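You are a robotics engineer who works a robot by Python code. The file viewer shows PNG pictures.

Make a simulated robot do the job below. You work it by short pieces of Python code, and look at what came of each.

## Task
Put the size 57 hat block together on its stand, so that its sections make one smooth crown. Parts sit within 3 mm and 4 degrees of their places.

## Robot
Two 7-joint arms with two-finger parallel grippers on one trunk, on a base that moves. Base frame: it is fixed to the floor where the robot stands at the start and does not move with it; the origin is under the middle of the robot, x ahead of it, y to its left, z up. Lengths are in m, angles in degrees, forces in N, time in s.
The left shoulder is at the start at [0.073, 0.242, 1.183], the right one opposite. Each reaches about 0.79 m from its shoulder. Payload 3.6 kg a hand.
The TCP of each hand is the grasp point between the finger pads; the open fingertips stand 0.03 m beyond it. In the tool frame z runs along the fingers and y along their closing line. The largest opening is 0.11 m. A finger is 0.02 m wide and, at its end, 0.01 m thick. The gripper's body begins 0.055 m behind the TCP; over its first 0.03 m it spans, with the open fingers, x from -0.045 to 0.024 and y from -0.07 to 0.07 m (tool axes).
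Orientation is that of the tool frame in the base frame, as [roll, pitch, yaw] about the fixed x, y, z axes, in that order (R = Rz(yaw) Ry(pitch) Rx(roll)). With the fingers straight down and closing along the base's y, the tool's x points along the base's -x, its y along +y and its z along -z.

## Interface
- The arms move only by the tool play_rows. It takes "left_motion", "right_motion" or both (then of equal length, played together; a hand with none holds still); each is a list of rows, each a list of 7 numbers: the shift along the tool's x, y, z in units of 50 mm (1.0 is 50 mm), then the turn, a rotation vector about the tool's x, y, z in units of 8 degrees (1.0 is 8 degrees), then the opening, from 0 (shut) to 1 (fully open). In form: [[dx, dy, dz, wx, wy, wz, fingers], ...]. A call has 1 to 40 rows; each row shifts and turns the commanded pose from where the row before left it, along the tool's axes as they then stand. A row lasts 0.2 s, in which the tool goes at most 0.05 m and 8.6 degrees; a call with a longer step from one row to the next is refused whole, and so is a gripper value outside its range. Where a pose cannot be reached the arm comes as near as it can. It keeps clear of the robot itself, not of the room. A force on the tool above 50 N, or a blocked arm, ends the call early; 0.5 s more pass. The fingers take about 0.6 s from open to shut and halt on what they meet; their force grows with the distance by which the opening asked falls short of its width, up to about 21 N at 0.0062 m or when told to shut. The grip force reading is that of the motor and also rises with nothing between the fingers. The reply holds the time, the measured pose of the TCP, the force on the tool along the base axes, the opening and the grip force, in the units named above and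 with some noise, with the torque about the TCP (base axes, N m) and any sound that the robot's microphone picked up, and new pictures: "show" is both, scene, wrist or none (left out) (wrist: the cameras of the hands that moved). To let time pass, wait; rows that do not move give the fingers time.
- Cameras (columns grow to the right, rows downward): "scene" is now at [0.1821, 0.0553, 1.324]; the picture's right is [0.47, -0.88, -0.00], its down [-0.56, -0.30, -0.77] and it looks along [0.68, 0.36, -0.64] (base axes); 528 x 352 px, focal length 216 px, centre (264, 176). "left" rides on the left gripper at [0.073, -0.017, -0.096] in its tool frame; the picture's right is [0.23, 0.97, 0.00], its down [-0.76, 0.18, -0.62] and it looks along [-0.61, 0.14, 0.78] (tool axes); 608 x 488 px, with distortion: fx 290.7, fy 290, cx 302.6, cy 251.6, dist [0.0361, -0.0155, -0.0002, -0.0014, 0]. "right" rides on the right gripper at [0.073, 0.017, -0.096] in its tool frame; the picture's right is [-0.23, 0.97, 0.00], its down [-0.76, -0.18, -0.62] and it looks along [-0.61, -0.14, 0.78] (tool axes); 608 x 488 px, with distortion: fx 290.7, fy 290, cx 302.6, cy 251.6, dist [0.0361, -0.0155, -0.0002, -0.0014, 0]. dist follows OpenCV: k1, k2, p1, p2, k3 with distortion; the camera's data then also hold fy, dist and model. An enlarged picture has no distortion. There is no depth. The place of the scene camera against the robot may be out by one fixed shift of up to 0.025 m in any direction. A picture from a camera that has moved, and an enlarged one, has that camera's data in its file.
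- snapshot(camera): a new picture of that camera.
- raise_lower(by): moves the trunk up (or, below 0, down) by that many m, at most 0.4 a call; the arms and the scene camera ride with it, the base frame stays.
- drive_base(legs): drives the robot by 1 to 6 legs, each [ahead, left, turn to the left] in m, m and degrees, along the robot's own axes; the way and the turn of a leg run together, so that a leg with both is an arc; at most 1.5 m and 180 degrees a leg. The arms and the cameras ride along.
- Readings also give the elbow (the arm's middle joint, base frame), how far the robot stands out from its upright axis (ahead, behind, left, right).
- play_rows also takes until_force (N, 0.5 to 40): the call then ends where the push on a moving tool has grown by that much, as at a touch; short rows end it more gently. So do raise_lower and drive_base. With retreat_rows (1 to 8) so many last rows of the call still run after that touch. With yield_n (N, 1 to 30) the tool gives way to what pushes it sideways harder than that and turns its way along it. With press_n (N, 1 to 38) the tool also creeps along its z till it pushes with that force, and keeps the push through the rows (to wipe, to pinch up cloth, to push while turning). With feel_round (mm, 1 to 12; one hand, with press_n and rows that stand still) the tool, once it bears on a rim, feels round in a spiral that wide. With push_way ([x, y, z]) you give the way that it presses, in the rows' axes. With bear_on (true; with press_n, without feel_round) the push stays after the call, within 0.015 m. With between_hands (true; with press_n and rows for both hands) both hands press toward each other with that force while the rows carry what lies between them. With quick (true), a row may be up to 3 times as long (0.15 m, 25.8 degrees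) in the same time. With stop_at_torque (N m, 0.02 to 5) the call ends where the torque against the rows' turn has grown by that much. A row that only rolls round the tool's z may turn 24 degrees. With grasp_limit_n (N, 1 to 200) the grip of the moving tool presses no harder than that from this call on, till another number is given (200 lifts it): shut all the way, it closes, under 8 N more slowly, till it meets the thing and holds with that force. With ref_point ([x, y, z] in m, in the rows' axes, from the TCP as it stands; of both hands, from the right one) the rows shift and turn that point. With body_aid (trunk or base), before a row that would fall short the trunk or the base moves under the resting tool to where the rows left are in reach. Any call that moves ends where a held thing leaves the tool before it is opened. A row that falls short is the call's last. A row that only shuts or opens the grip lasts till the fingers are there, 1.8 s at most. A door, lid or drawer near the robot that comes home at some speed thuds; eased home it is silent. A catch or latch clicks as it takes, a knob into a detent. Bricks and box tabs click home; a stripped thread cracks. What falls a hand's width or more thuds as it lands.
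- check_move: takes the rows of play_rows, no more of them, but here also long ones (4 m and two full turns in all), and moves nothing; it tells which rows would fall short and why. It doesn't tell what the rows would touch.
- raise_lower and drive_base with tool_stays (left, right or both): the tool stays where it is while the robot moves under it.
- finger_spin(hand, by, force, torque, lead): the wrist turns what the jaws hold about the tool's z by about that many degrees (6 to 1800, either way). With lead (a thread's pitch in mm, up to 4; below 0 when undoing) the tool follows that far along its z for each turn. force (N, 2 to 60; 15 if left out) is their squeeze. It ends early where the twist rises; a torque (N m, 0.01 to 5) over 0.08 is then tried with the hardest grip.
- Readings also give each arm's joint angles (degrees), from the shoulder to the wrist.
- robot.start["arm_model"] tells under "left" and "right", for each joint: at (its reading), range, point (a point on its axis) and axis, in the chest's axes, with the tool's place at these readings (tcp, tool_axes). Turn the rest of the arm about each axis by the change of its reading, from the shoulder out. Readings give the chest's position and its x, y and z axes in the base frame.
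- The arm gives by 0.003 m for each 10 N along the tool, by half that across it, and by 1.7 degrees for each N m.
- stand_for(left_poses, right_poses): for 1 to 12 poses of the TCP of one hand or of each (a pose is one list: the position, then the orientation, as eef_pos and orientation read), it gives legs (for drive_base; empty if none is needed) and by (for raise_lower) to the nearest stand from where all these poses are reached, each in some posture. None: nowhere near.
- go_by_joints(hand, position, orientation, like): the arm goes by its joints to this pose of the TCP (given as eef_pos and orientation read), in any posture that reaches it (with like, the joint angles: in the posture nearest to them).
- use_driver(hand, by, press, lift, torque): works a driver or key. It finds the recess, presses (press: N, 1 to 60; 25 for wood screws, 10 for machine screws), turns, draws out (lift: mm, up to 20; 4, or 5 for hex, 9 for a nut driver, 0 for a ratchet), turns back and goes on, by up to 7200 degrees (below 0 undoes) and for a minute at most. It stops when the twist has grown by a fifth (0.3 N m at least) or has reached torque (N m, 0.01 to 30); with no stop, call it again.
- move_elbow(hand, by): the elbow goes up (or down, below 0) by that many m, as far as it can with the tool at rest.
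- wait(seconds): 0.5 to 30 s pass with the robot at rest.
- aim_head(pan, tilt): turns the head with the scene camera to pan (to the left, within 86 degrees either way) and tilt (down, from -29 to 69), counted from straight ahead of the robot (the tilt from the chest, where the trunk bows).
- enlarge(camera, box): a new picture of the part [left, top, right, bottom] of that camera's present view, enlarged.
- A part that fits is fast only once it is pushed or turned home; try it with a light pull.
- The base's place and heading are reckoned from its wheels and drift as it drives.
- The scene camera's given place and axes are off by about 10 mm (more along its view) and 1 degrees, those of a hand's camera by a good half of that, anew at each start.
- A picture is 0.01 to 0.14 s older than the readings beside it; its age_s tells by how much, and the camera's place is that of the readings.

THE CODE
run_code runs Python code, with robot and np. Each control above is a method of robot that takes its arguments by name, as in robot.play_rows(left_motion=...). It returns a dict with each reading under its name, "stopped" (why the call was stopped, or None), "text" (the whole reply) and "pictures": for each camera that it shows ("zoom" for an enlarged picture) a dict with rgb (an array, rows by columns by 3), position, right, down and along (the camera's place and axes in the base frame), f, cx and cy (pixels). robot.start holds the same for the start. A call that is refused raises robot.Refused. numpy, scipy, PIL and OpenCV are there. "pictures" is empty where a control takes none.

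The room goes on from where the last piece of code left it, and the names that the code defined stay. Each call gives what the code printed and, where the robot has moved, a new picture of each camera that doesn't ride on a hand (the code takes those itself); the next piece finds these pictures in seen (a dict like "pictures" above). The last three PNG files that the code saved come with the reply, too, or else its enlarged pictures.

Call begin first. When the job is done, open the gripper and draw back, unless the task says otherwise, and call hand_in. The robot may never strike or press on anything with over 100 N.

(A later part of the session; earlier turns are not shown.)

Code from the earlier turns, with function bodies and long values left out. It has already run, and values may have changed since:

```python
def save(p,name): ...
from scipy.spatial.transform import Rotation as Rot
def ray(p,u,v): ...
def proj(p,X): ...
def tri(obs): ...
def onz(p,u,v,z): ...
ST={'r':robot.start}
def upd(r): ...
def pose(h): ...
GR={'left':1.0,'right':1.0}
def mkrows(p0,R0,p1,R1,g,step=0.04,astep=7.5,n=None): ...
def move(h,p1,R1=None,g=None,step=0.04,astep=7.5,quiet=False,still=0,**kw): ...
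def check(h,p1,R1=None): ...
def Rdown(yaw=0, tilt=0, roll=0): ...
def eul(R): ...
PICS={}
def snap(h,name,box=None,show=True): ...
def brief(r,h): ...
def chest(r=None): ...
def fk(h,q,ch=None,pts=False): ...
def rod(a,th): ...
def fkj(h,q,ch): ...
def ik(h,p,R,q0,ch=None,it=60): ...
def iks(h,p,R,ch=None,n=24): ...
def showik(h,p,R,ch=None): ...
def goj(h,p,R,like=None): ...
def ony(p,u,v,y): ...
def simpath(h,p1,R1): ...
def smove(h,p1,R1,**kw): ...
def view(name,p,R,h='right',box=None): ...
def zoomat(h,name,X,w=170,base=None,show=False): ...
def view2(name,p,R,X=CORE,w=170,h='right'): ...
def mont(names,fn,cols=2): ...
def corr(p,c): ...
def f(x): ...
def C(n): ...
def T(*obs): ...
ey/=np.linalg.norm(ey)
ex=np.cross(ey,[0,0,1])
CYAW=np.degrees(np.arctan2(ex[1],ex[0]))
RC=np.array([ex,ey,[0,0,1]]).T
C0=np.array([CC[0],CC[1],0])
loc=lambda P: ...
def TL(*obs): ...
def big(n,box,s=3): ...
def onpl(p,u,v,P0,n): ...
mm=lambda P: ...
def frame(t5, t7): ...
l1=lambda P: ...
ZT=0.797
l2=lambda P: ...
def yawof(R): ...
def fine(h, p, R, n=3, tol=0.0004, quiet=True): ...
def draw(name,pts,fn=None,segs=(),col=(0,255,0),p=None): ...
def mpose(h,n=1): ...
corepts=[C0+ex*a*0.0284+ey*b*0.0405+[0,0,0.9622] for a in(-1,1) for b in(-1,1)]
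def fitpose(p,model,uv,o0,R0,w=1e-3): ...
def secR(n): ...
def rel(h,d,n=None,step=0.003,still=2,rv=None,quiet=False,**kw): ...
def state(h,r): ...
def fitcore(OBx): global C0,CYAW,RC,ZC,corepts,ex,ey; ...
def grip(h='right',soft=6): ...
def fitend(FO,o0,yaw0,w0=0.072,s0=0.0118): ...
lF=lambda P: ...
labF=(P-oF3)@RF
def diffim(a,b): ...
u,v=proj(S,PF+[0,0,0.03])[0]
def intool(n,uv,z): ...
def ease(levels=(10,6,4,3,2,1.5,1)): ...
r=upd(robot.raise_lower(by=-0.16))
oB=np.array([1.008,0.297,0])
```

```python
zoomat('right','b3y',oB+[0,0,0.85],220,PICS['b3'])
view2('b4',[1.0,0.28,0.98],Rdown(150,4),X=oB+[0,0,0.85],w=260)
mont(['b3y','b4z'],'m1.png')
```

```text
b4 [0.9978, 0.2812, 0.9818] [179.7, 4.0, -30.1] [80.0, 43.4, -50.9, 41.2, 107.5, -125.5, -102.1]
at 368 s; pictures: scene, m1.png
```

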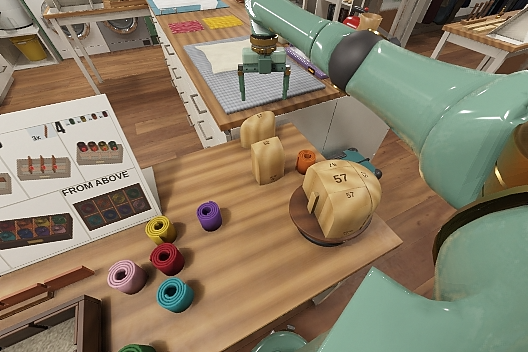

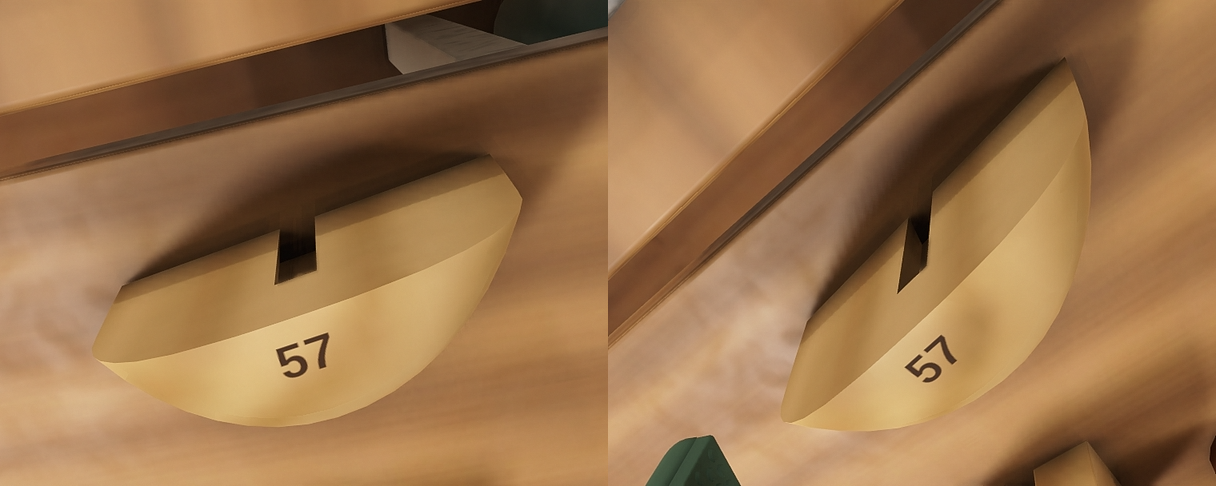

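```python
BO={'b3y':[(123,286),(489,153),(279,229),(315,215),(274,285),(317,269)],'b4z':[(199,321),(457,57),(299,219),(324,193),(289,294),(320,263)]}
oB3,RB_=fitend(BO,oB,181,0.072,0.007)
lB=lambda P:((P-oB3)@RB_*1000).round(1)
P,e=T(('b3y',305,356),('b4z',324,360),('b2z',326,281));print('label',lB(P),e);labB=(P-oB3)@RB_
print('top edge',[lB(onpl(C('b3y'),*uv,oB3,RB_[:,0])) for uv in[(110,361),(200,342),(300,311),(400,275),(500,226)]])
print('apex',[lB(onz(C('b2z'),*uv,oB3[2]+0.05)) for uv in[(378,126),(397,170),(404,200),(405,230),(402,262)]])
print('counter',[lB(onz(C('b3z'),*uv,0.836)) for uv in[(5,146),(300,73),(600,5)]])
```

```text
[1.0039 0.3003 0.7934 3.1414 0.0719 0.0071] 179.98782572284924 [[-1.   0.8  1.5  0.9  0.4  1.   1.   1.8 -0.6  0.1  0.9  0.6]
 [ 0.3 -0.3 -2.2  0.2  0.4 -1.5  0.4 -1.3 -1.2 -1.4 -1.7  0.1]]
label [ 10.    0.5 107. ] [0.8, 0.4, 0.8]
top edge [array([  0. , -58.4,  87.8]), array([  0. , -28. ,  98.5]), array([  0. ,   1.7, 101. ]), array([ 0. , 29.8, 99.2]), array([ 0. , 59. , 86.4])]
apex [array([35.3, 46.3, 50. ]), array([42.7, 28. , 50. ]), array([45.3, 14.7, 50. ]), array([45.2,  0.8, 50. ]), array([ 43. , -14.9,  50. ])]
counter [array([ -72.1, -116.4,   42.6]), array([-55.5,  19.6,  42.6]), array([-38.7, 140.2,  42.6])]
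at 368 s; pictures: none, as the robot has not moved
```

```python
GB=np.r_[oB3[:2],0]+RB_[:,0]*0.0212+[0,0,0.8955];RGB=Rdown(yawof(RB_)%360-90)
r=smove('right',GB+[0,0,0.08],RGB,g=0.66,step=0.02,still=2,quiet=True)
r=upd(robot.wait(seconds=0.5));snap('right','b5z',[130,20,480,301],show=False)
edge=[oB3+RB_@np.array([0,y,z])/1000 for y,z in[(-72,0),(-72,35),(-58.4,87.8),(-28,98.5),(0,101),(29.8,99.2),(59,86.4),(72,35),(72,0)]]
print(ST['r']['right_joint angles'])
mont([draw('b5z',edge+[oB3+RB_@labB])],'m1.png',1)
```

```text
[76.3, 50.8, -57.7, 59.3, 110.6, -118.1, -34.6]
at 371 s; pictures: scene, m1.png
```

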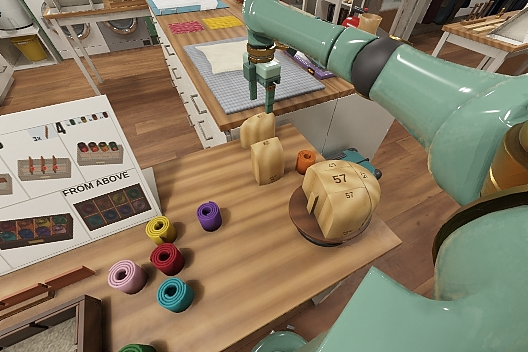

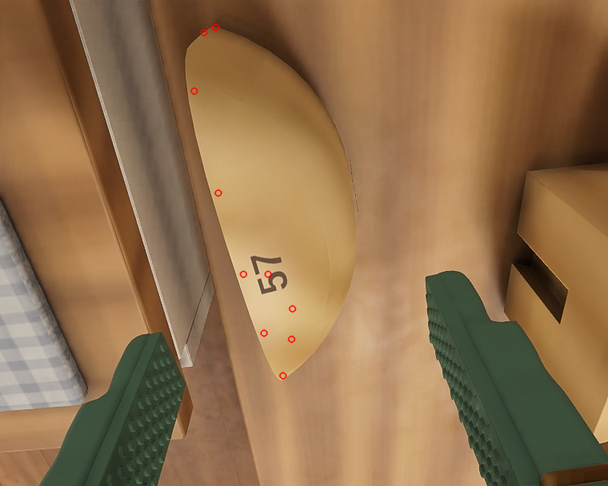

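```python
r=move('right',GB+RB_[:,0]*-0.0005,RGB,step=0.02,until_force=5)
state('right',r)
if not r['stopped']:
    grip(soft=5)
    r=upd(robot.wait(seconds=0.5));pgB=pose('right')
    snap('right','b6z',[130,20,480,301],show=False)
    r=rel('right',[0,0,0.010],step=0.003)
    snap('right','b7z',[130,20,480,301],show=False)
    r=upd(robot.wait(seconds=3));state('right',r)
    snap('right','b8z',[130,20,480,301],show=False)
    print('in tool at grasp',pgB[1].T@(oB3-pgB[0])*1000)
    mont([diffim('b6z','b7z'),diffim('b7z','b8z')],'m1.png')
```

```text
right t 374.2 pos [0.983, 0.3016, 0.8963] ori [179.9, -0.1, -90.1] F [-0.3, 0.1, 0.5] M [0.01, 0.0, 0.0] w 0.073 gf 0.0 stop None
   >> stops so far: 1
loc [325.5  88.4 896.3] ori [179.9, -0.1, -90.1] Floc [-0.3 -0.   0.5] M [0.01 0.   0.  ] w 0.073 gf 0.0 | None
loc [325.2  88.1 896.6] ori [179.7, -0.3, -90.0] Floc [ 0.2  0.  -0.1] M [-0.03 -0.03  0.03] w 0.0435 gf 5.4 | None
loc [325.5  88.2 896.6] ori [179.7, -0.3, -90.0] Floc [ 0.1 -0.3  0.9] M [-0.01  0.05  0.01] w 0.0433 gf 20.6 | None
loc [327.3  87.2 904.9] ori [179.5, -0.3, -90.0] Floc [ 0.3 -0.3 -1.7] M [-0.02  0.02  0.02] w 0.0433 gf 20.7 | None
loc [327.3  87.2 904.8] ori [179.5, -0.3, -90.0] Floc [ 0.  0. -2.] M [ 0.01 -0.01  0.  ] w 0.0433 gf 19.8 | None
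in tool at grasp [  0.5889 -21.5888 103.0668]
at 382 s; pictures: scene, m1.png
```

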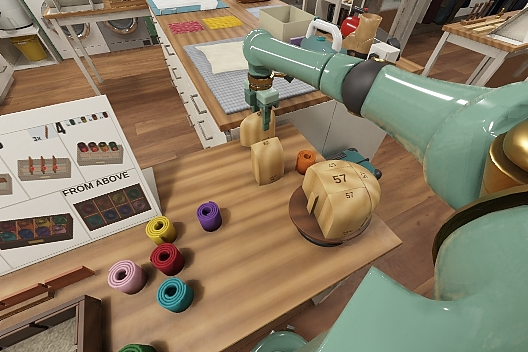

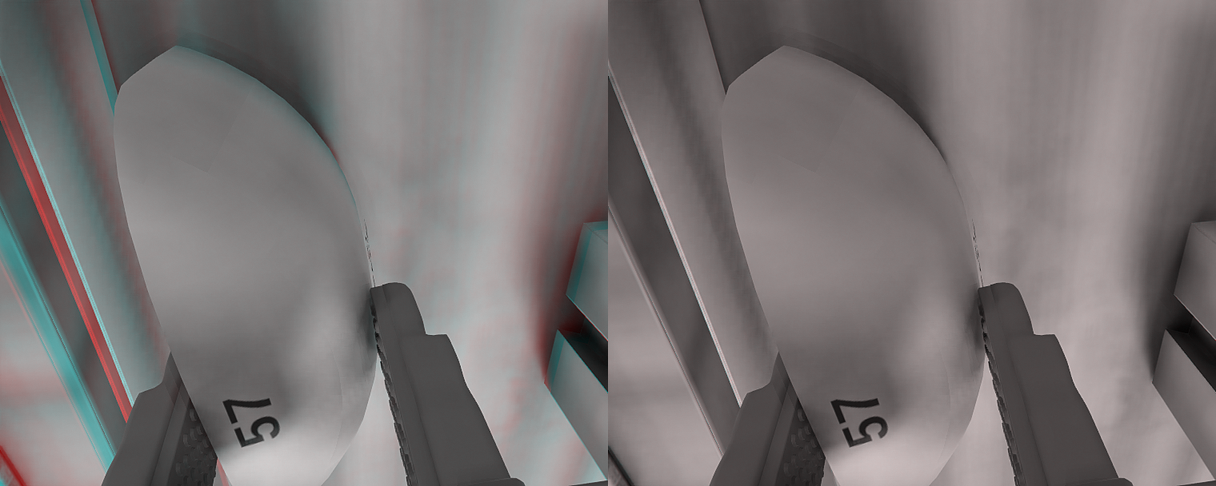

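```python
pg,Rg=pose('right')
r=move('right',[pg[0]-0.005,pg[1],1.06],RGB,step=0.02,quiet=True)
r=smove('right',[0.82,0.40,1.06],Rdown(30),step=0.02,astep=5,quiet=True)
r=upd(robot.raise_lower(by=0.16)); brief(r,'right');print(r['chest position'])
nK=ey.copy();RPK=Rot.from_euler('z',(CYAW+90)-yawof(RB_)%360,degrees=True).as_matrix()@pgB[1]
PK=C0+nK*(0.0405+0.0216)+[0,0,0.860+0.099]
r=smove('right',PK+nK*0.015+[0,0,0.135],RPK,step=0.02,astep=5,still=2)
r=move('right',PK+nK*0.015+[0,0,0.087],RPK,step=0.015,until_force=3)
fine('right',PK+nK*0.015+[0,0,0.087],RPK);state('right',ST['r']);print(ST['r']['right_joint angles'])
snap('right','b9',show=False);snap('right','b9z',[120,0,300,144]);snap('right','b10z',[130,20,480,301],show=False)
S=robot.snapshot(camera='scene')['pictures']['scene'];u,v=proj(S,PK+[0,0,0.0])[0];print(u,v)
snap('scene','s3',[int(u-45),int(v-34),int(u+57),int(v+34)])
mont(['b9',diffim('b8z','b10z')],'m1.png')
```

```text
right t 389.9 pos [0.8201, 0.403, 1.2209] ori [-179.7, 0.4, -149.8] F [0.4, 0.0, -2.8] M [0.02, 0.0, 0.01] w 0.0433 gf 20.7 stop None
   >> stops so far: 1
[0.3489, 0.6534, 1.366]
right t 392.5 pos [0.6705, 0.4015, 1.0958] ori [179.6, -0.8, 160.5] F [0.3, 0.2, -1.8] M [-0.03, 0.02, -0.02] w 0.0433 gf 20.7 stop None
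   >> stops so far: 1
right t 394.9 pos [0.6729, 0.3989, 1.0453] ori [179.8, -0.3, 160.5] F [-0.2, 1.1, -2.0] M [-0.03, 0.01, 0.02] w 0.0433 gf 19.9 stop None
   >> stops so far: 1
err mm [-0.5  0.6  0.1] deg [ 0.15 -0.48  0.13]
loc [  -0.6   77.5 1046.1] ori [179.4, 0.1, 160.5] Floc [ 0.1 -0.2 -2.5] M [ 0.02 -0.02 -0.01] w 0.0433 gf 20.5 | None
[68.5, 77.9, -94.7, 134.5, 91.9, -87.7, 117.2]
285.1490541375216 214.62535386052224
at 399 s; pictures: scene, b9z.png, s3.png, m1.png
```

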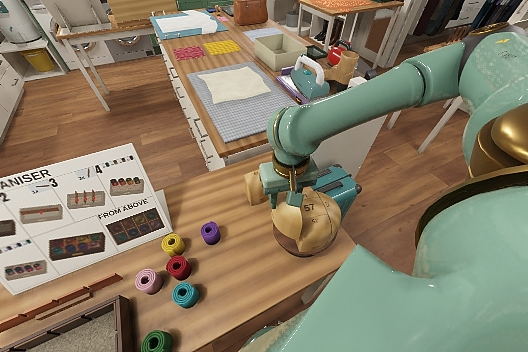

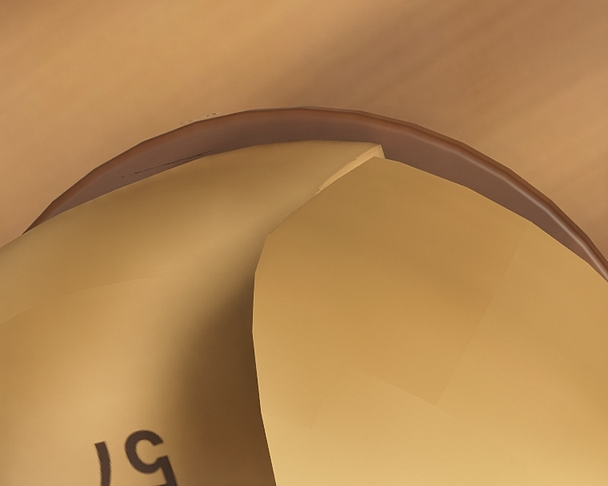

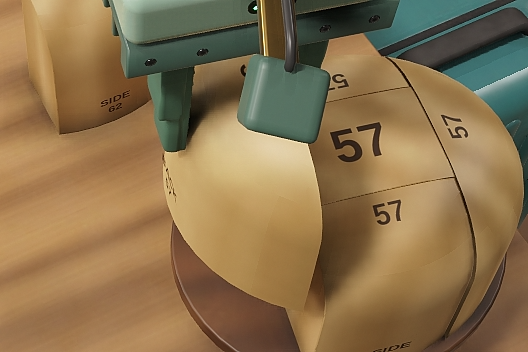

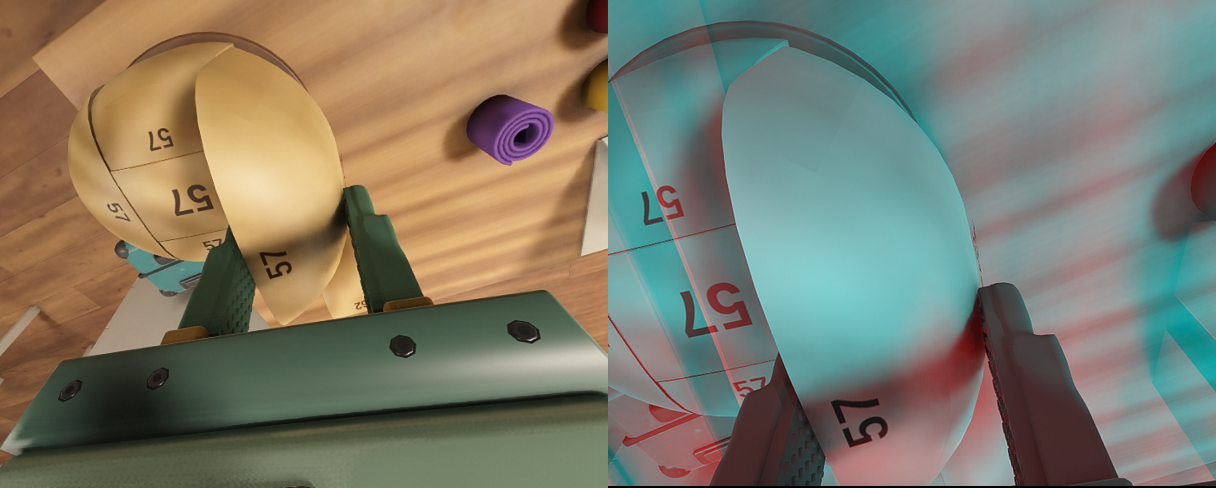

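```python
p=C('b9z')
print('back corner',[mm(onz(p,372,156,z)) for z in(0.947,0.98)],'side corner',[mm(onz(p,381,145,z)) for z in(0.861,0.90)])
p=C('b9');print('core seams',mm(onz(p,111,170,0.963)),mm(onz(p,160,241,0.963)))
print(np.degrees(Rot.from_matrix(RC.T@pose('right')[1]@pgB[1].T@RB_@Rot.from_euler('z',-90,degrees=True).as_matrix()).as_rotvec()))
```

```text
back corner [array([-73. ,  54.4, 947. ]), array([-73.7,  61.1, 980. ])] side corner [array([-72.6,  39.9, 861. ]), array([-73.3,  47.4, 900. ])]
core seams [-29.  -40.7 963. ] [ 29.3 -40.2 963. ]
[ 0.3006 -0.3996  0.1333]
at 399 s; pictures: none, as the robot has not moved
```

```python
r=rel('right',-nK*0.010+ex*0.001,step=0.002,rv=RC@np.array([-0.3,0.4,-0.13]),until_force=3)
for i in range(8):
    r=rel('right',-nK*0.001,n=1,still=3,until_force=3)
    r=upd(robot.wait(seconds=0.5));F=np.array(r['right_mean force'])@RC
    if F[1]>0.9: print('touch',F,mm(pose('right')[0]));break
snap('right','b9z',[120,0,300,144])
```

```text
loc [  -0.9   64.6 1046.3] ori [179.8, -0.4, 160.3] Floc [ 0.2  0.4 -2.1] M [-0.03  0.03  0.02] w 0.0433 gf 20.8 | None
loc [  -0.9   64.7 1046.3] ori [179.8, -0.3, 160.3] Floc [ 0.1  0.4 -1.9] M [ 0.01  0.01 -0.02] w 0.0433 gf 20.4 | None
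loc [   1.    65.6 1046.3] ori [179.8, -0.3, 160.3] Floc [-0.2 -0.3 -2. ] M [0.01 0.03 0.01] w 0.0433 gf 19.7 | None
loc [   1.4   62.9 1045.5] ori [179.8, -0.4, 160.3] Floc [ 0.5 -0.1 -2.2] M [-0.01  0.04 -0.02] w 0.0433 gf 20.5 | None
loc [   1.4   62.5 1045.2] ori [179.8, -0.3, 160.3] Floc [ 0.1 -0.1 -2.3] M [-0.01  0.02 -0.02] w 0.0433 gf 20.6 | None
loc [   0.9   63.  1046.4] ori [179.6, -0.4, 160.1] Floc [ 0.3  0.5 -1.9] M [ 0.11 -0.    0.03] w 0.0433 gf 21.0 | None
touch [-0.2918  0.9364 -1.7   ] [   0.8   63.  1046.4]
at 409 s; pictures: scene, b9z.png
```

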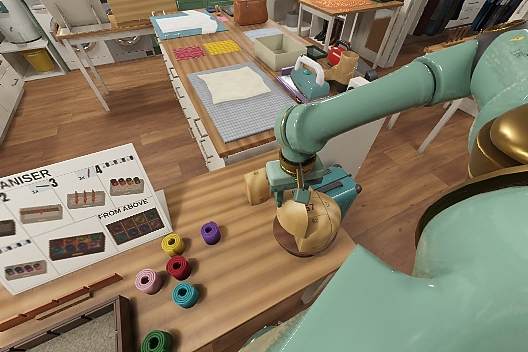

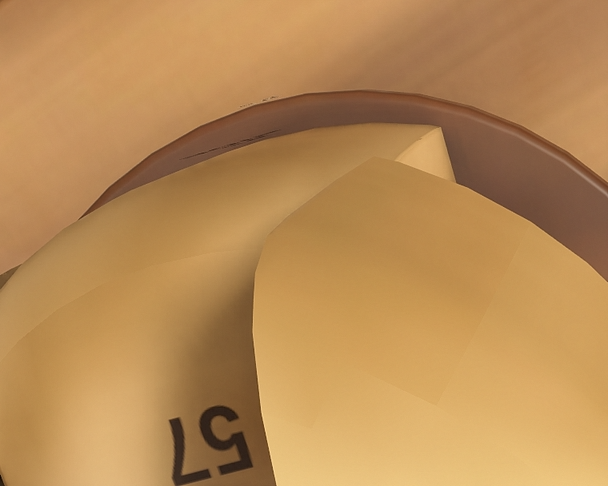

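```python
p=C('b9z')
a,b=mm(onz(p,372,156,0.947)),mm(onz(p,441,127,0.861));print(a,b)
dx=float(np.clip((b[0]-a[0])/1000,-0.001,0.001))
r=rel('right',ex*dx+[0,0,-0.012],step=0.002,until_force=4)
if not r['stopped']: r=rel('right',[0,0,-0.012],step=0.002,until_force=4)
if not r['stopped']: r=rel('right',[0,0,-0.012],step=0.002,until_force=4)
if not r['stopped']: r=rel('right',[0,0,0.9995-pose('right')[0][2]],step=0.002,until_force=4)
snap('right','b9',show=True)
snap('scene','s3',[int(u-40),int(v-24),int(u+62),int(v+44)])
```

```text
[-71.3  39.3 947. ] [-71.8  39.2 861. ]
loc [   0.8   62.1 1033. ] ori [179.6, -0.5, 160.1] Floc [ 0.2  0.4 -2. ] M [ 0.05 -0.01  0.  ] w 0.0433 gf 20.1 | None
loc [   1.4   62.1 1022.4] ori [179.7, -0.2, 160.3] Floc [ 0.7  1.7 -1.2] M [ 0.11 -0.1   0.08] w 0.0433 gf 20.3 | None
loc [   0.4   61.8 1010.8] ori [179.8, -0.3, 160.2] Floc [ 0.5 -0.3 -2.3] M [-0.05 -0.07 -0.01] w 0.0433 gf 21.3 | None
loc [  0.2  61.2 998.8] ori [179.9, -0.3, 160.3] Floc [ 0.   0.2 -1.6] M [ 0.03 -0.01 -0.01] w 0.0433 gf 20.4 | None
at 416 s; pictures: scene, b9.png, s3.png
```

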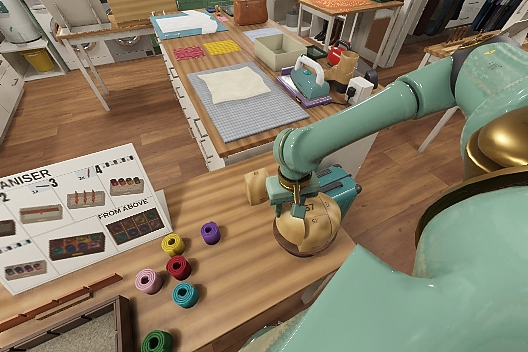

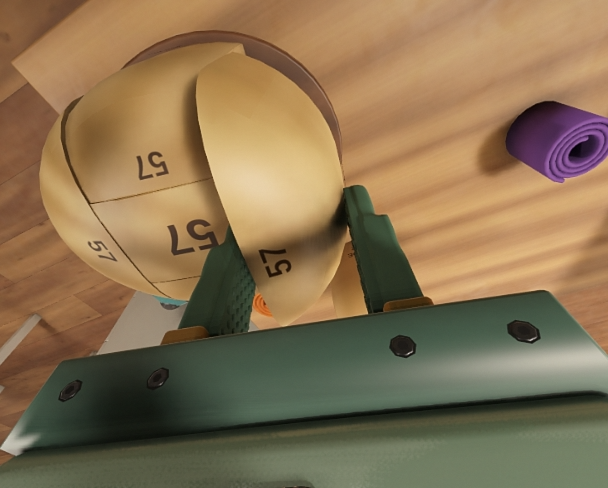

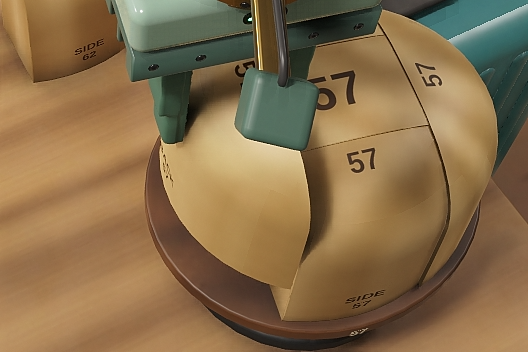

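```python
ease((10,6,5,4,3.5,3,2.5,2,1.5,1))
GR['right']=min(1.0,ST['r']['right_width']/0.11+0.04)
snap('right','b11',show=False)
r=rel('right',[0,0,0.002],n=1,still=2,grasp_limit_n=200)
r=rel('right',[0,0,0.07],step=0.015,until_force=5)
GR['right']=1.0
view2('n1',[0.69,0.315,1.09],Rdown(-20),X=C0+[0,0,0.93],w=330)
view2('n2',[0.655,0.35,1.09],Rdown(70),X=C0+[0,0,0.93],w=330)
mont([draw('n1z',corepts),draw('n2z',corepts)],'m1.png')
```

```text
10 loc [  0.1  61.  998.9] ori [179.5, -0.5, 160.2] Floc [ 0.5  0.  -2.3] M [0.1  0.01 0.03] w 0.0437 gf 10.4 | None
6 loc [  1.1  62.9 997.4] ori [179.9, -0.6, 160.2] Floc [-0.1  0.5 -2. ] M [ 0.02 -0.03  0.02] w 0.0438 gf 6.4 | None
5 loc [  1.1  62.8 997.4] ori [179.8, -0.6, 160.2] Floc [-0.   0.6 -1.9] M [ 0.08 -0.    0.05] w 0.0438 gf 6.8 | None
4 loc [  1.   62.5 997.5] ori [179.8, -0.6, 160.2] Floc [-0.1  0.4 -2. ] M [ 0.03 -0.01 -0.01] w 0.0439 gf 4.0 | None
3.5 loc [  1.1  62.6 997.5] ori [179.8, -0.6, 160.2] Floc [-0.1 -0.1 -2.1] M [-0.01 -0.    0.  ] w 0.0439 gf 4.3 | None
3 loc [  1.1  62.6 997.5] ori [179.8, -0.6, 160.2] Floc [-0.   0.2 -2. ] M [ 0.05 -0.04 -0.01] w 0.0439 gf 4.2 | None
2.5 loc [ -0.1  61.6 998.9] ori [179.9, -0.6, 160.2] Floc [ 0.  -0.2 -1. ] M [-0.01 -0.    0.  ] w 0.0363 gf 0.9 | stopped in row 3 (right hand): the held thing left the tool; the commanded pose is now the measured one
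   >> stopped in row 3 (right hand): the held thing left the tool; the commanded pose is now the measured one
loc [  0.8  61.7 999.9] ori [180.0, -0.6, 160.2] Floc [ 0.3 -0.   0.1] M [-0.02 -0.01 -0.01] w 0.0409 gf 0.1 | None
loc [  -0.3   62.  1071.6] ori [180.0, -0.6, 160.2] Floc [ 0.1 -0.   0.3] M [ 0.   -0.01  0.01] w 0.0409 gf 0.0 | None
n1 [0.6886, 0.3149, 1.0899] [-180.0, 0.1, 160.3] [71.3, 92.6, -89.5, 130.4, 103.1, -88.3, 97.1]
n2 [0.6567, 0.349, 1.0885] [179.8, -0.1, -110.4] [66.3, 91.1, -86.5, 138.7, 100.0, -89.8, 18.4]
at 434 s; pictures: scene, m1.png
```

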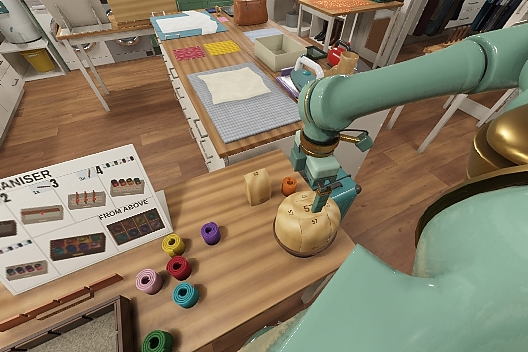

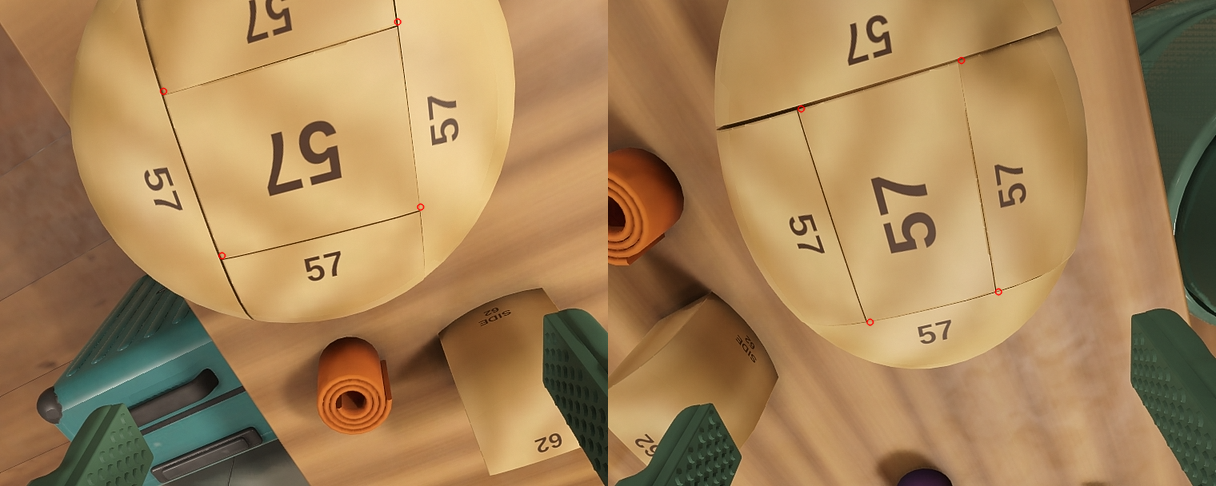

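```python
def camview(name,cam,yaw,tilt,X,w):
    R=Rdown(yaw,tilt);view2(name,np.array(cam)-R@np.array([0.073,0.017,-0.096]),R,X=X,w=w)
camview('o1',C0-ey*0.041+[0,0,1.19],CYAW+90,-18,C0-ey*0.041+[0,0,0.93],260)
save(PICS['o1z'],'m1.png');save(PICS['o1'],'m2.png')
```

```text
o1 [0.6626, 0.3212, 1.0769] [180.0, -17.9, -109.5] [65.9, 82.0, -87.6, 133.4, 107.3, -114.6, 33.1]
at 436 s; pictures: scene, m1.png, m2.png
```

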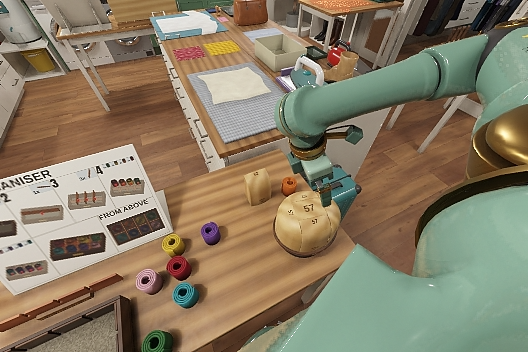

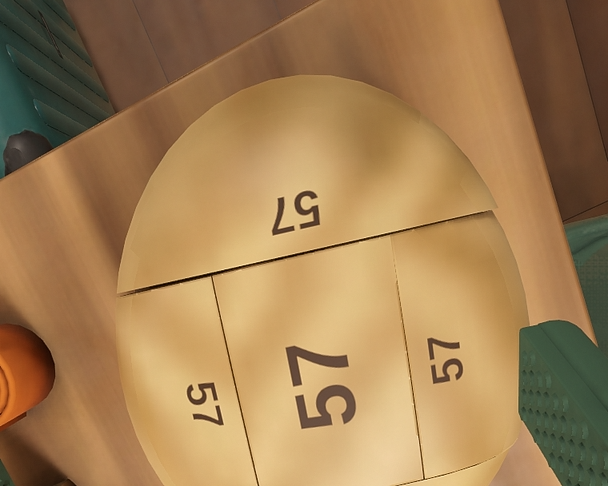

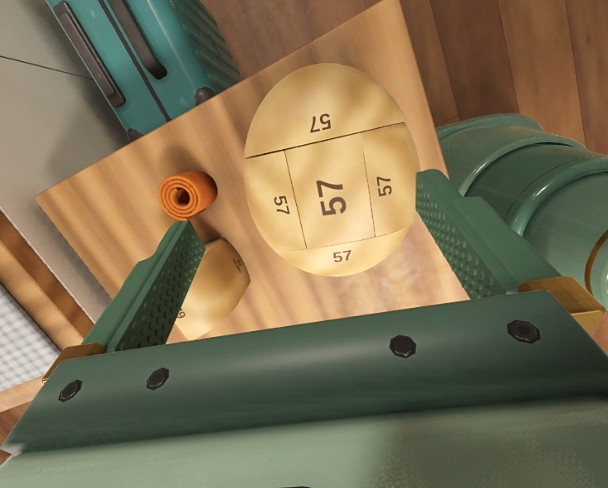

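```python
b=PICS['o1']
zoomat('right','o1a',C0-ey*0.041+ex*0.060+[0,0,0.93],102,b);zoomat('right','o1b',C0-ey*0.041-ex*0.060+[0,0,0.93],102,b)
mont(['o1a','o1b'],'m1.png')
```

```text
at 436 s; pictures: m1.png
```

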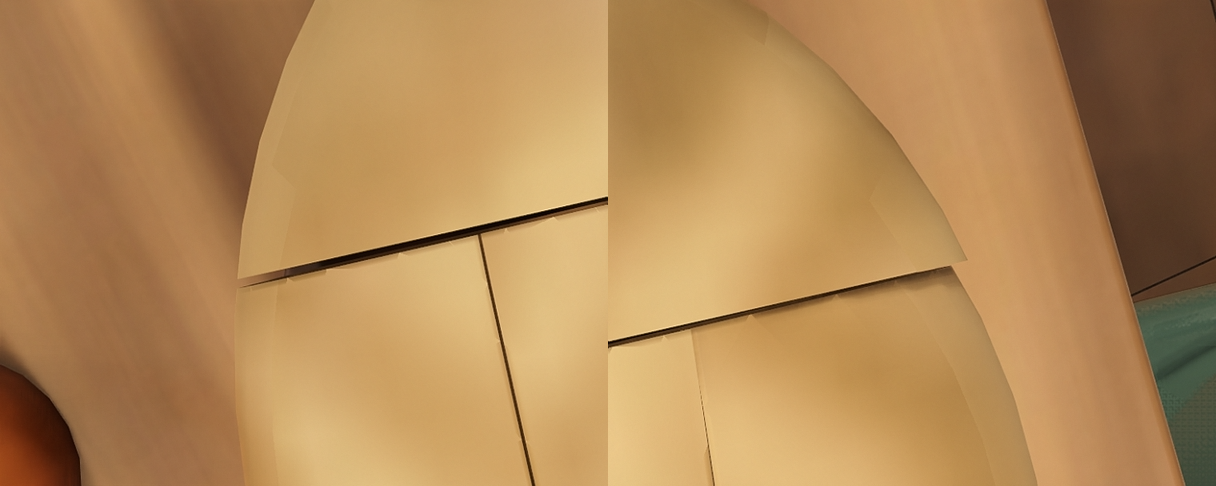

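```python
camview('o2',C0+ey*0.041+[0,0,1.19],CYAW+90,-18,C0+ey*0.041+[0,0,0.93],260)
b=PICS['o2']
zoomat('right','o2a',C0+ey*0.041+ex*0.060+[0,0,0.93],102,b);zoomat('right','o2b',C0+ey*0.041-ex*0.060+[0,0,0.93],102,b)
mont(['o2a','o2b','o2z'],'m1.png')
print([mm(onz(C('o1a'),*uv,0.925)) for uv in[(237,278),(238,288)]],[mm(onz(C('o1b'),*uv,0.925)) for uv in[(360,260),(343,266)]],mm(onz(C('o1a'),480,234,0.963)),mm(onz(C('o1b'),84,329,0.963)))
```

```text
o2 [0.6897, 0.3996, 1.0779] [180.0, -17.8, -109.5] [77.4, 65.5, -95.6, 128.9, 115.9, -119.8, 47.3]
[array([ 72.2, -40.5, 925. ]), array([ 72.5, -39.1, 925. ])] [array([-69.9, -39.5, 925. ]), array([-67.6, -39.3, 925. ])] [ 29.9 -39.1 963. ] [-27.5 -39.1 963. ]
at 437 s; pictures: scene, m1.png
```

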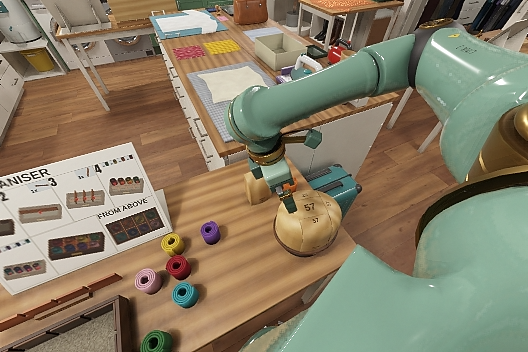

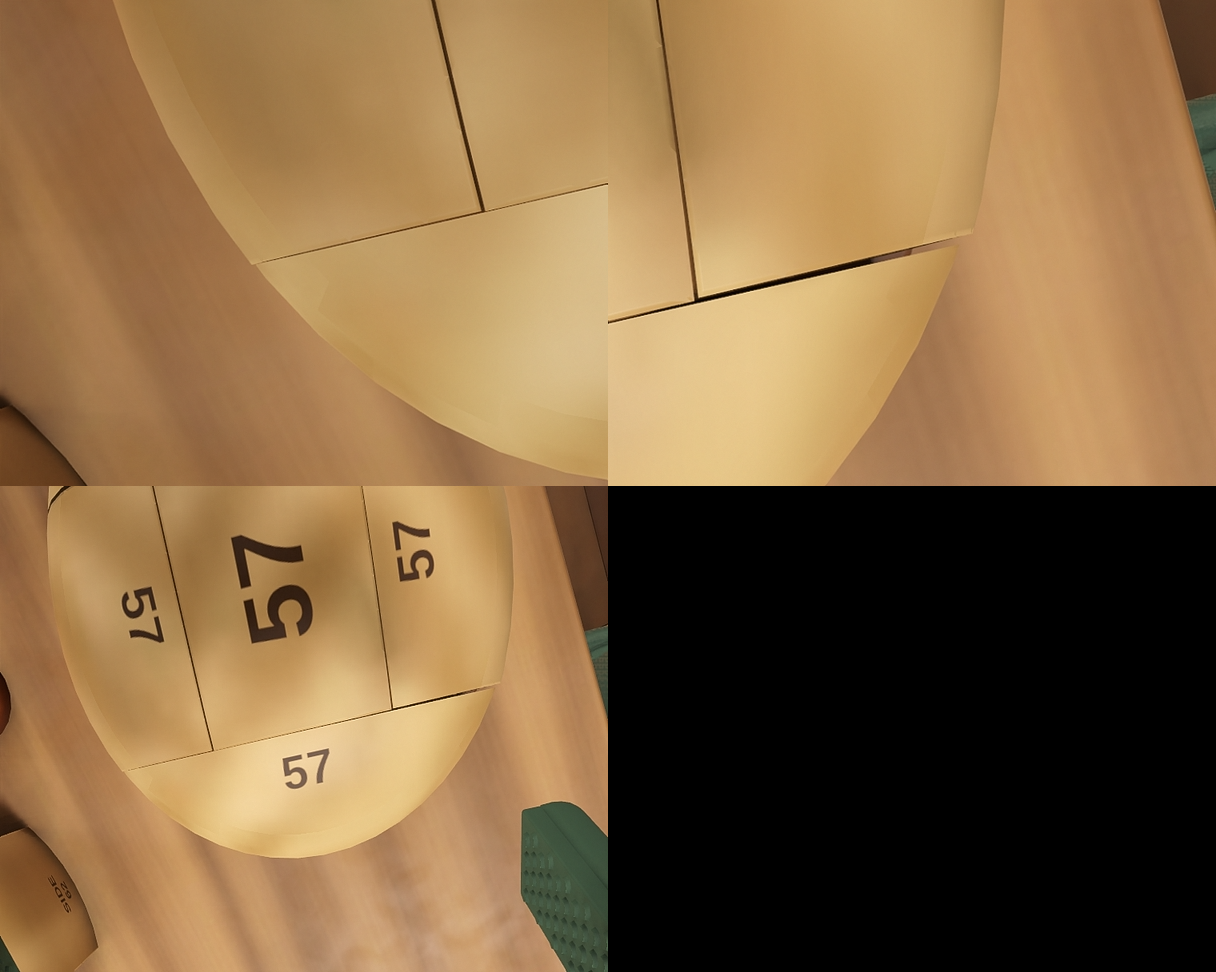

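```python
print('+x end: side, back',[mm(onz(C('o2a'),*uv,0.925)) for uv in[(251,264),(256,264)]],'seam',mm(onz(C('o2a'),483,211,0.963)))
print('-x end: side, back',[mm(onz(C('o2b'),*uv,0.925)) for uv in[(366,233),(348,245)]],'seam',mm(onz(C('o2b'),87,300,0.963)))
camview('o3',C0-ex*0.0285+[0,0,1.19],CYAW,-18,C0-ex*0.04+[0,0,0.93],230)
camview('o4',C0+ex*0.0285+[0,0,1.19],CYAW,-18,C0+ex*0.04+[0,0,0.93],230)
mont(['o3z','o4z'],'m1.png')
```

```text
+x end: side, back [array([ 69.5,  39.5, 925. ]), array([ 68.8,  39.7, 925. ])] seam [ 28.6  39.7 963. ]
-x end: side, back [array([-71.5,  39.5, 925. ]), array([-69. ,  40.5, 925. ])] seam [-28.7  39.7 963. ]
o3 [0.6535, 0.3071, 1.0747] [-179.6, -17.9, 160.0] [74.4, 92.3, -94.7, 123.2, 122.9, -95.3, 89.3]
o4 [0.7051, 0.2896, 1.0751] [179.9, -18.1, 160.7] [74.9, 86.8, -92.2, 110.7, 127.8, -99.4, 83.6]
at 443 s; pictures: scene, m1.png
```

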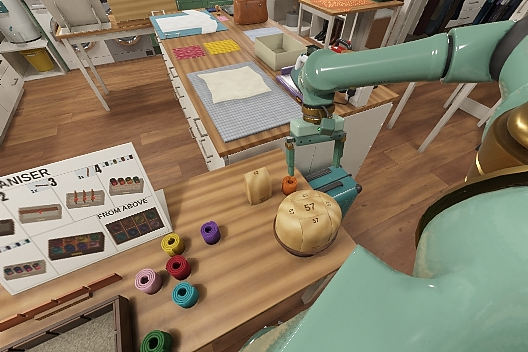

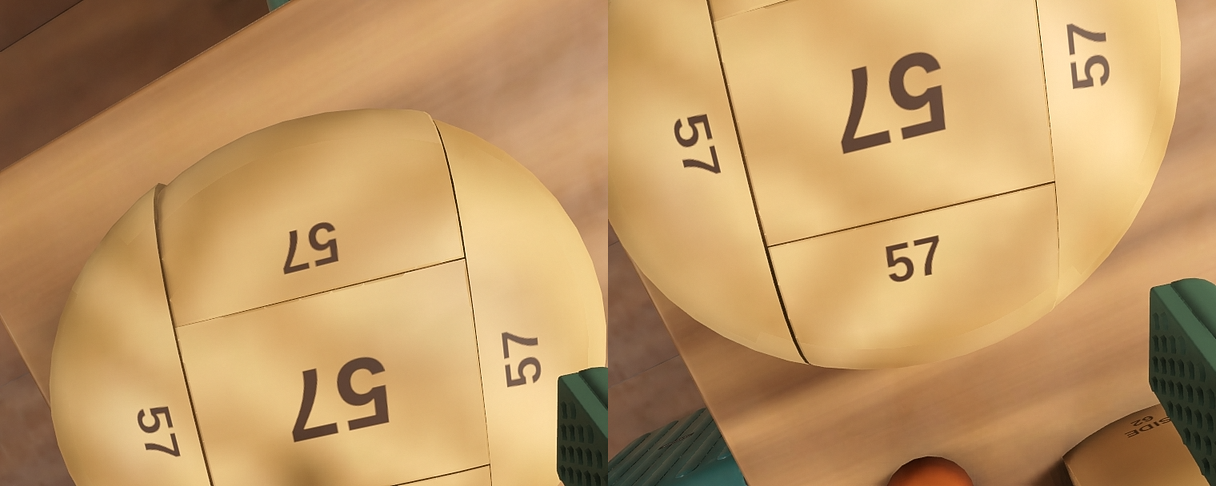

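```python
print('front label',mm(T(('o1z',296,213),('o3z',155,432),('o4z',88,144))[0]),'expected z',round((0.8605+labF[2])*1000,1))
print('back label',mm(T(('o2z',306,283),('o3z',521,359),('o4z',482,56))[0]))
view2('q1',[0.78,0.30,1.04],Rdown(160,10),X=C0+[0,0,0.91],w=330)
view2('q2',[0.62,0.21,1.04],Rdown(70,10),X=C0+[0,0,0.91],w=330)
r=smove('right',[0.66,0.22,1.22],Rdown(20),quiet=True)
r=smove('right',[0.70,0.12,1.25],Rdown(0),g=1.0,still=2)
r=upd(robot.aim_head(pan=-40,tilt=52))
S=r['pictures']['scene'];u,v=proj(S,C0+[0,0,0.9])[0]
snap('scene','s4',[int(u-66),int(v-44),int(u+66),int(v+44)])
mont(['q1z','q2z'],'m1.png')
```

```text
front label [ -0.4 -51.2 968.4] expected z 964.3
back label [  1.1  51.7 971. ]
q1 [0.7787, 0.2993, 1.0401] [179.8, 9.9, -20.4] [62.7, 75.3, -80.4, 98.1, 116.3, -93.7, -98.1]
q2 [0.6204, 0.21, 1.0395] [-179.9, 10.2, -109.7] [56.3, 112.4, -97.1, 122.5, 101.8, -49.2, -39.4]
right t 455.8 pos [0.6976, 0.1192, 1.249] ori [179.6, 0.0, 179.9] F [-0.1, 0.1, -0.5] M [0.03, 0.0, 0.02] w 0.1101 gf 0.0 stop None
   >> stops so far: 1
at 457 s; pictures: scene, s4.png, m1.png
```

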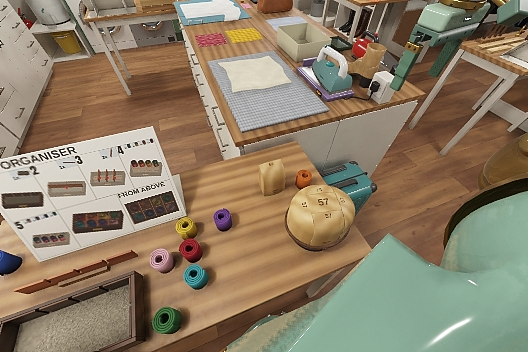

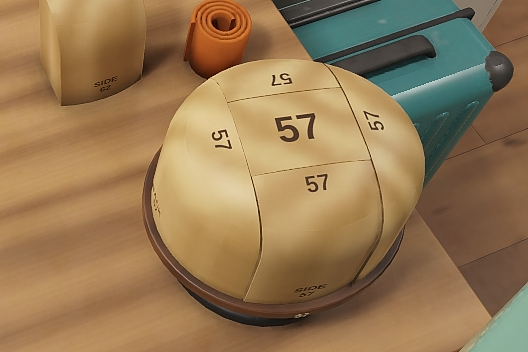

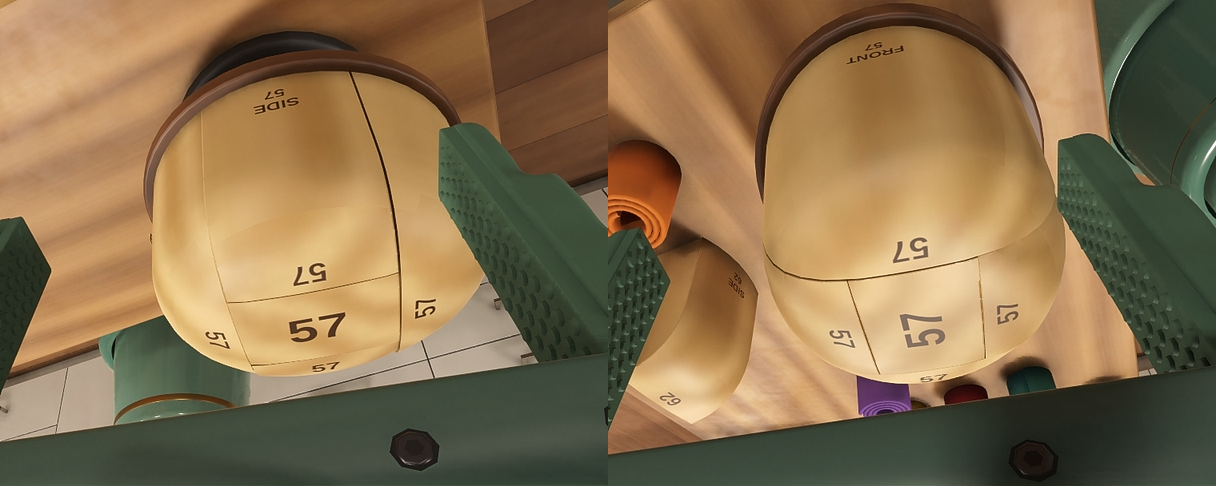

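```python
for k,o in dict(front=[('q1z',425,308),('q2z',302,250)],back=[('q1z',215,340),('q2z',325,378)],side2=[('q1z',310,273),('q2z',232,338)],side1=[('q1z',325,367),('q2z',399,313)],core=[('q1z',317,327),('q2z',315,331)]).items():
    P,e=T(*o);print(k,mm(P),e)
P,e=T(('d1z',293,241),('d2z',274,296),('d3z',284,258));print('side label above its foot on the table',P[2]-ZT,'front',labF[2],'back',oB3[2]+labB[2]-ZT)
zoomat('right','q3',C0+[0,0,0.9],102,show=False) if False else None
im=lambda n,b:big(n,b,3)
mont([im('q1z',(140,40,340,200)),im('q1z',(290,40,490,200))],'m1.png')
r=upd(robot.wait(seconds=1));print(r['right_eef_pos'],r['right_width'],r['left_eef_pos'],r['left_width'])
```

```text
front [ -0.4 -52.3 966.3] [0.6, 0.6]
back [  1.2  53.1 964.5] [1.0, 1.0]
side2 [ 41.4  -1.2 966.6] [0.7, 0.7]
side1 [-39.    0.9 966.8] [0.6, 0.6]
core [  1.4   1.  968.4] [0.1, 0.1]
side label above its foot on the table 0.10485905403232287 front 0.10378121040919086 back 0.10341598108061134
[0.6975, 0.1195, 1.2489] 0.1101 [0.6535, 1.0859, 1.3502] 0.11
at 458 s; pictures: scene, m1.png
```

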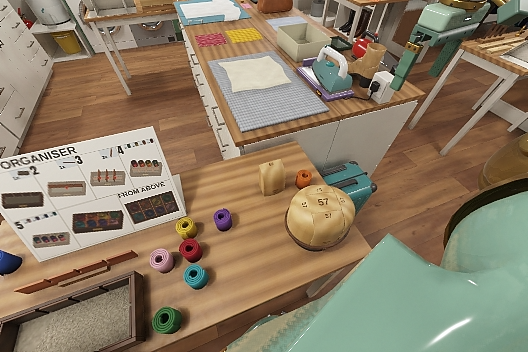

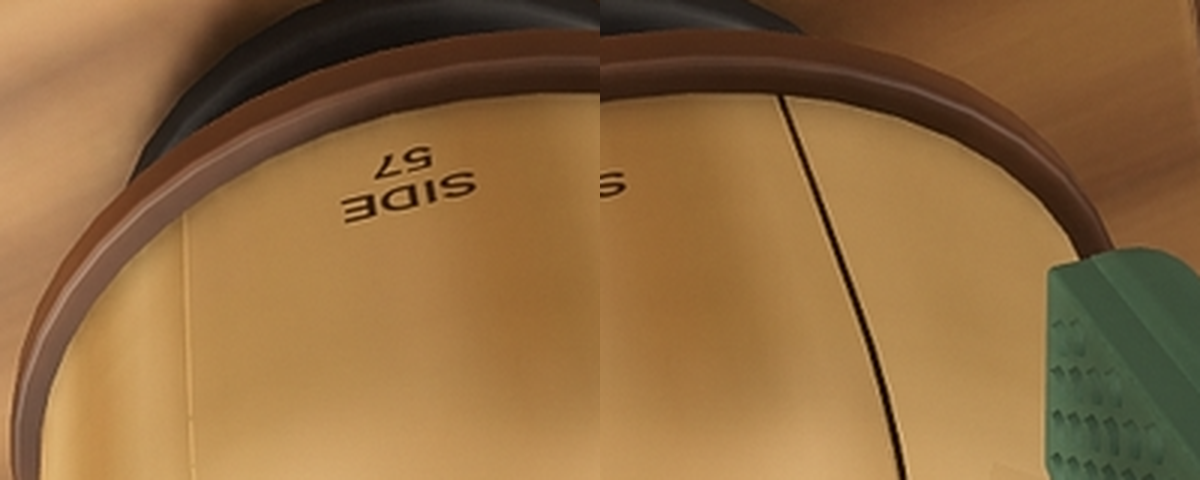

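Request:
hand_in()

```text
Handed in.
```

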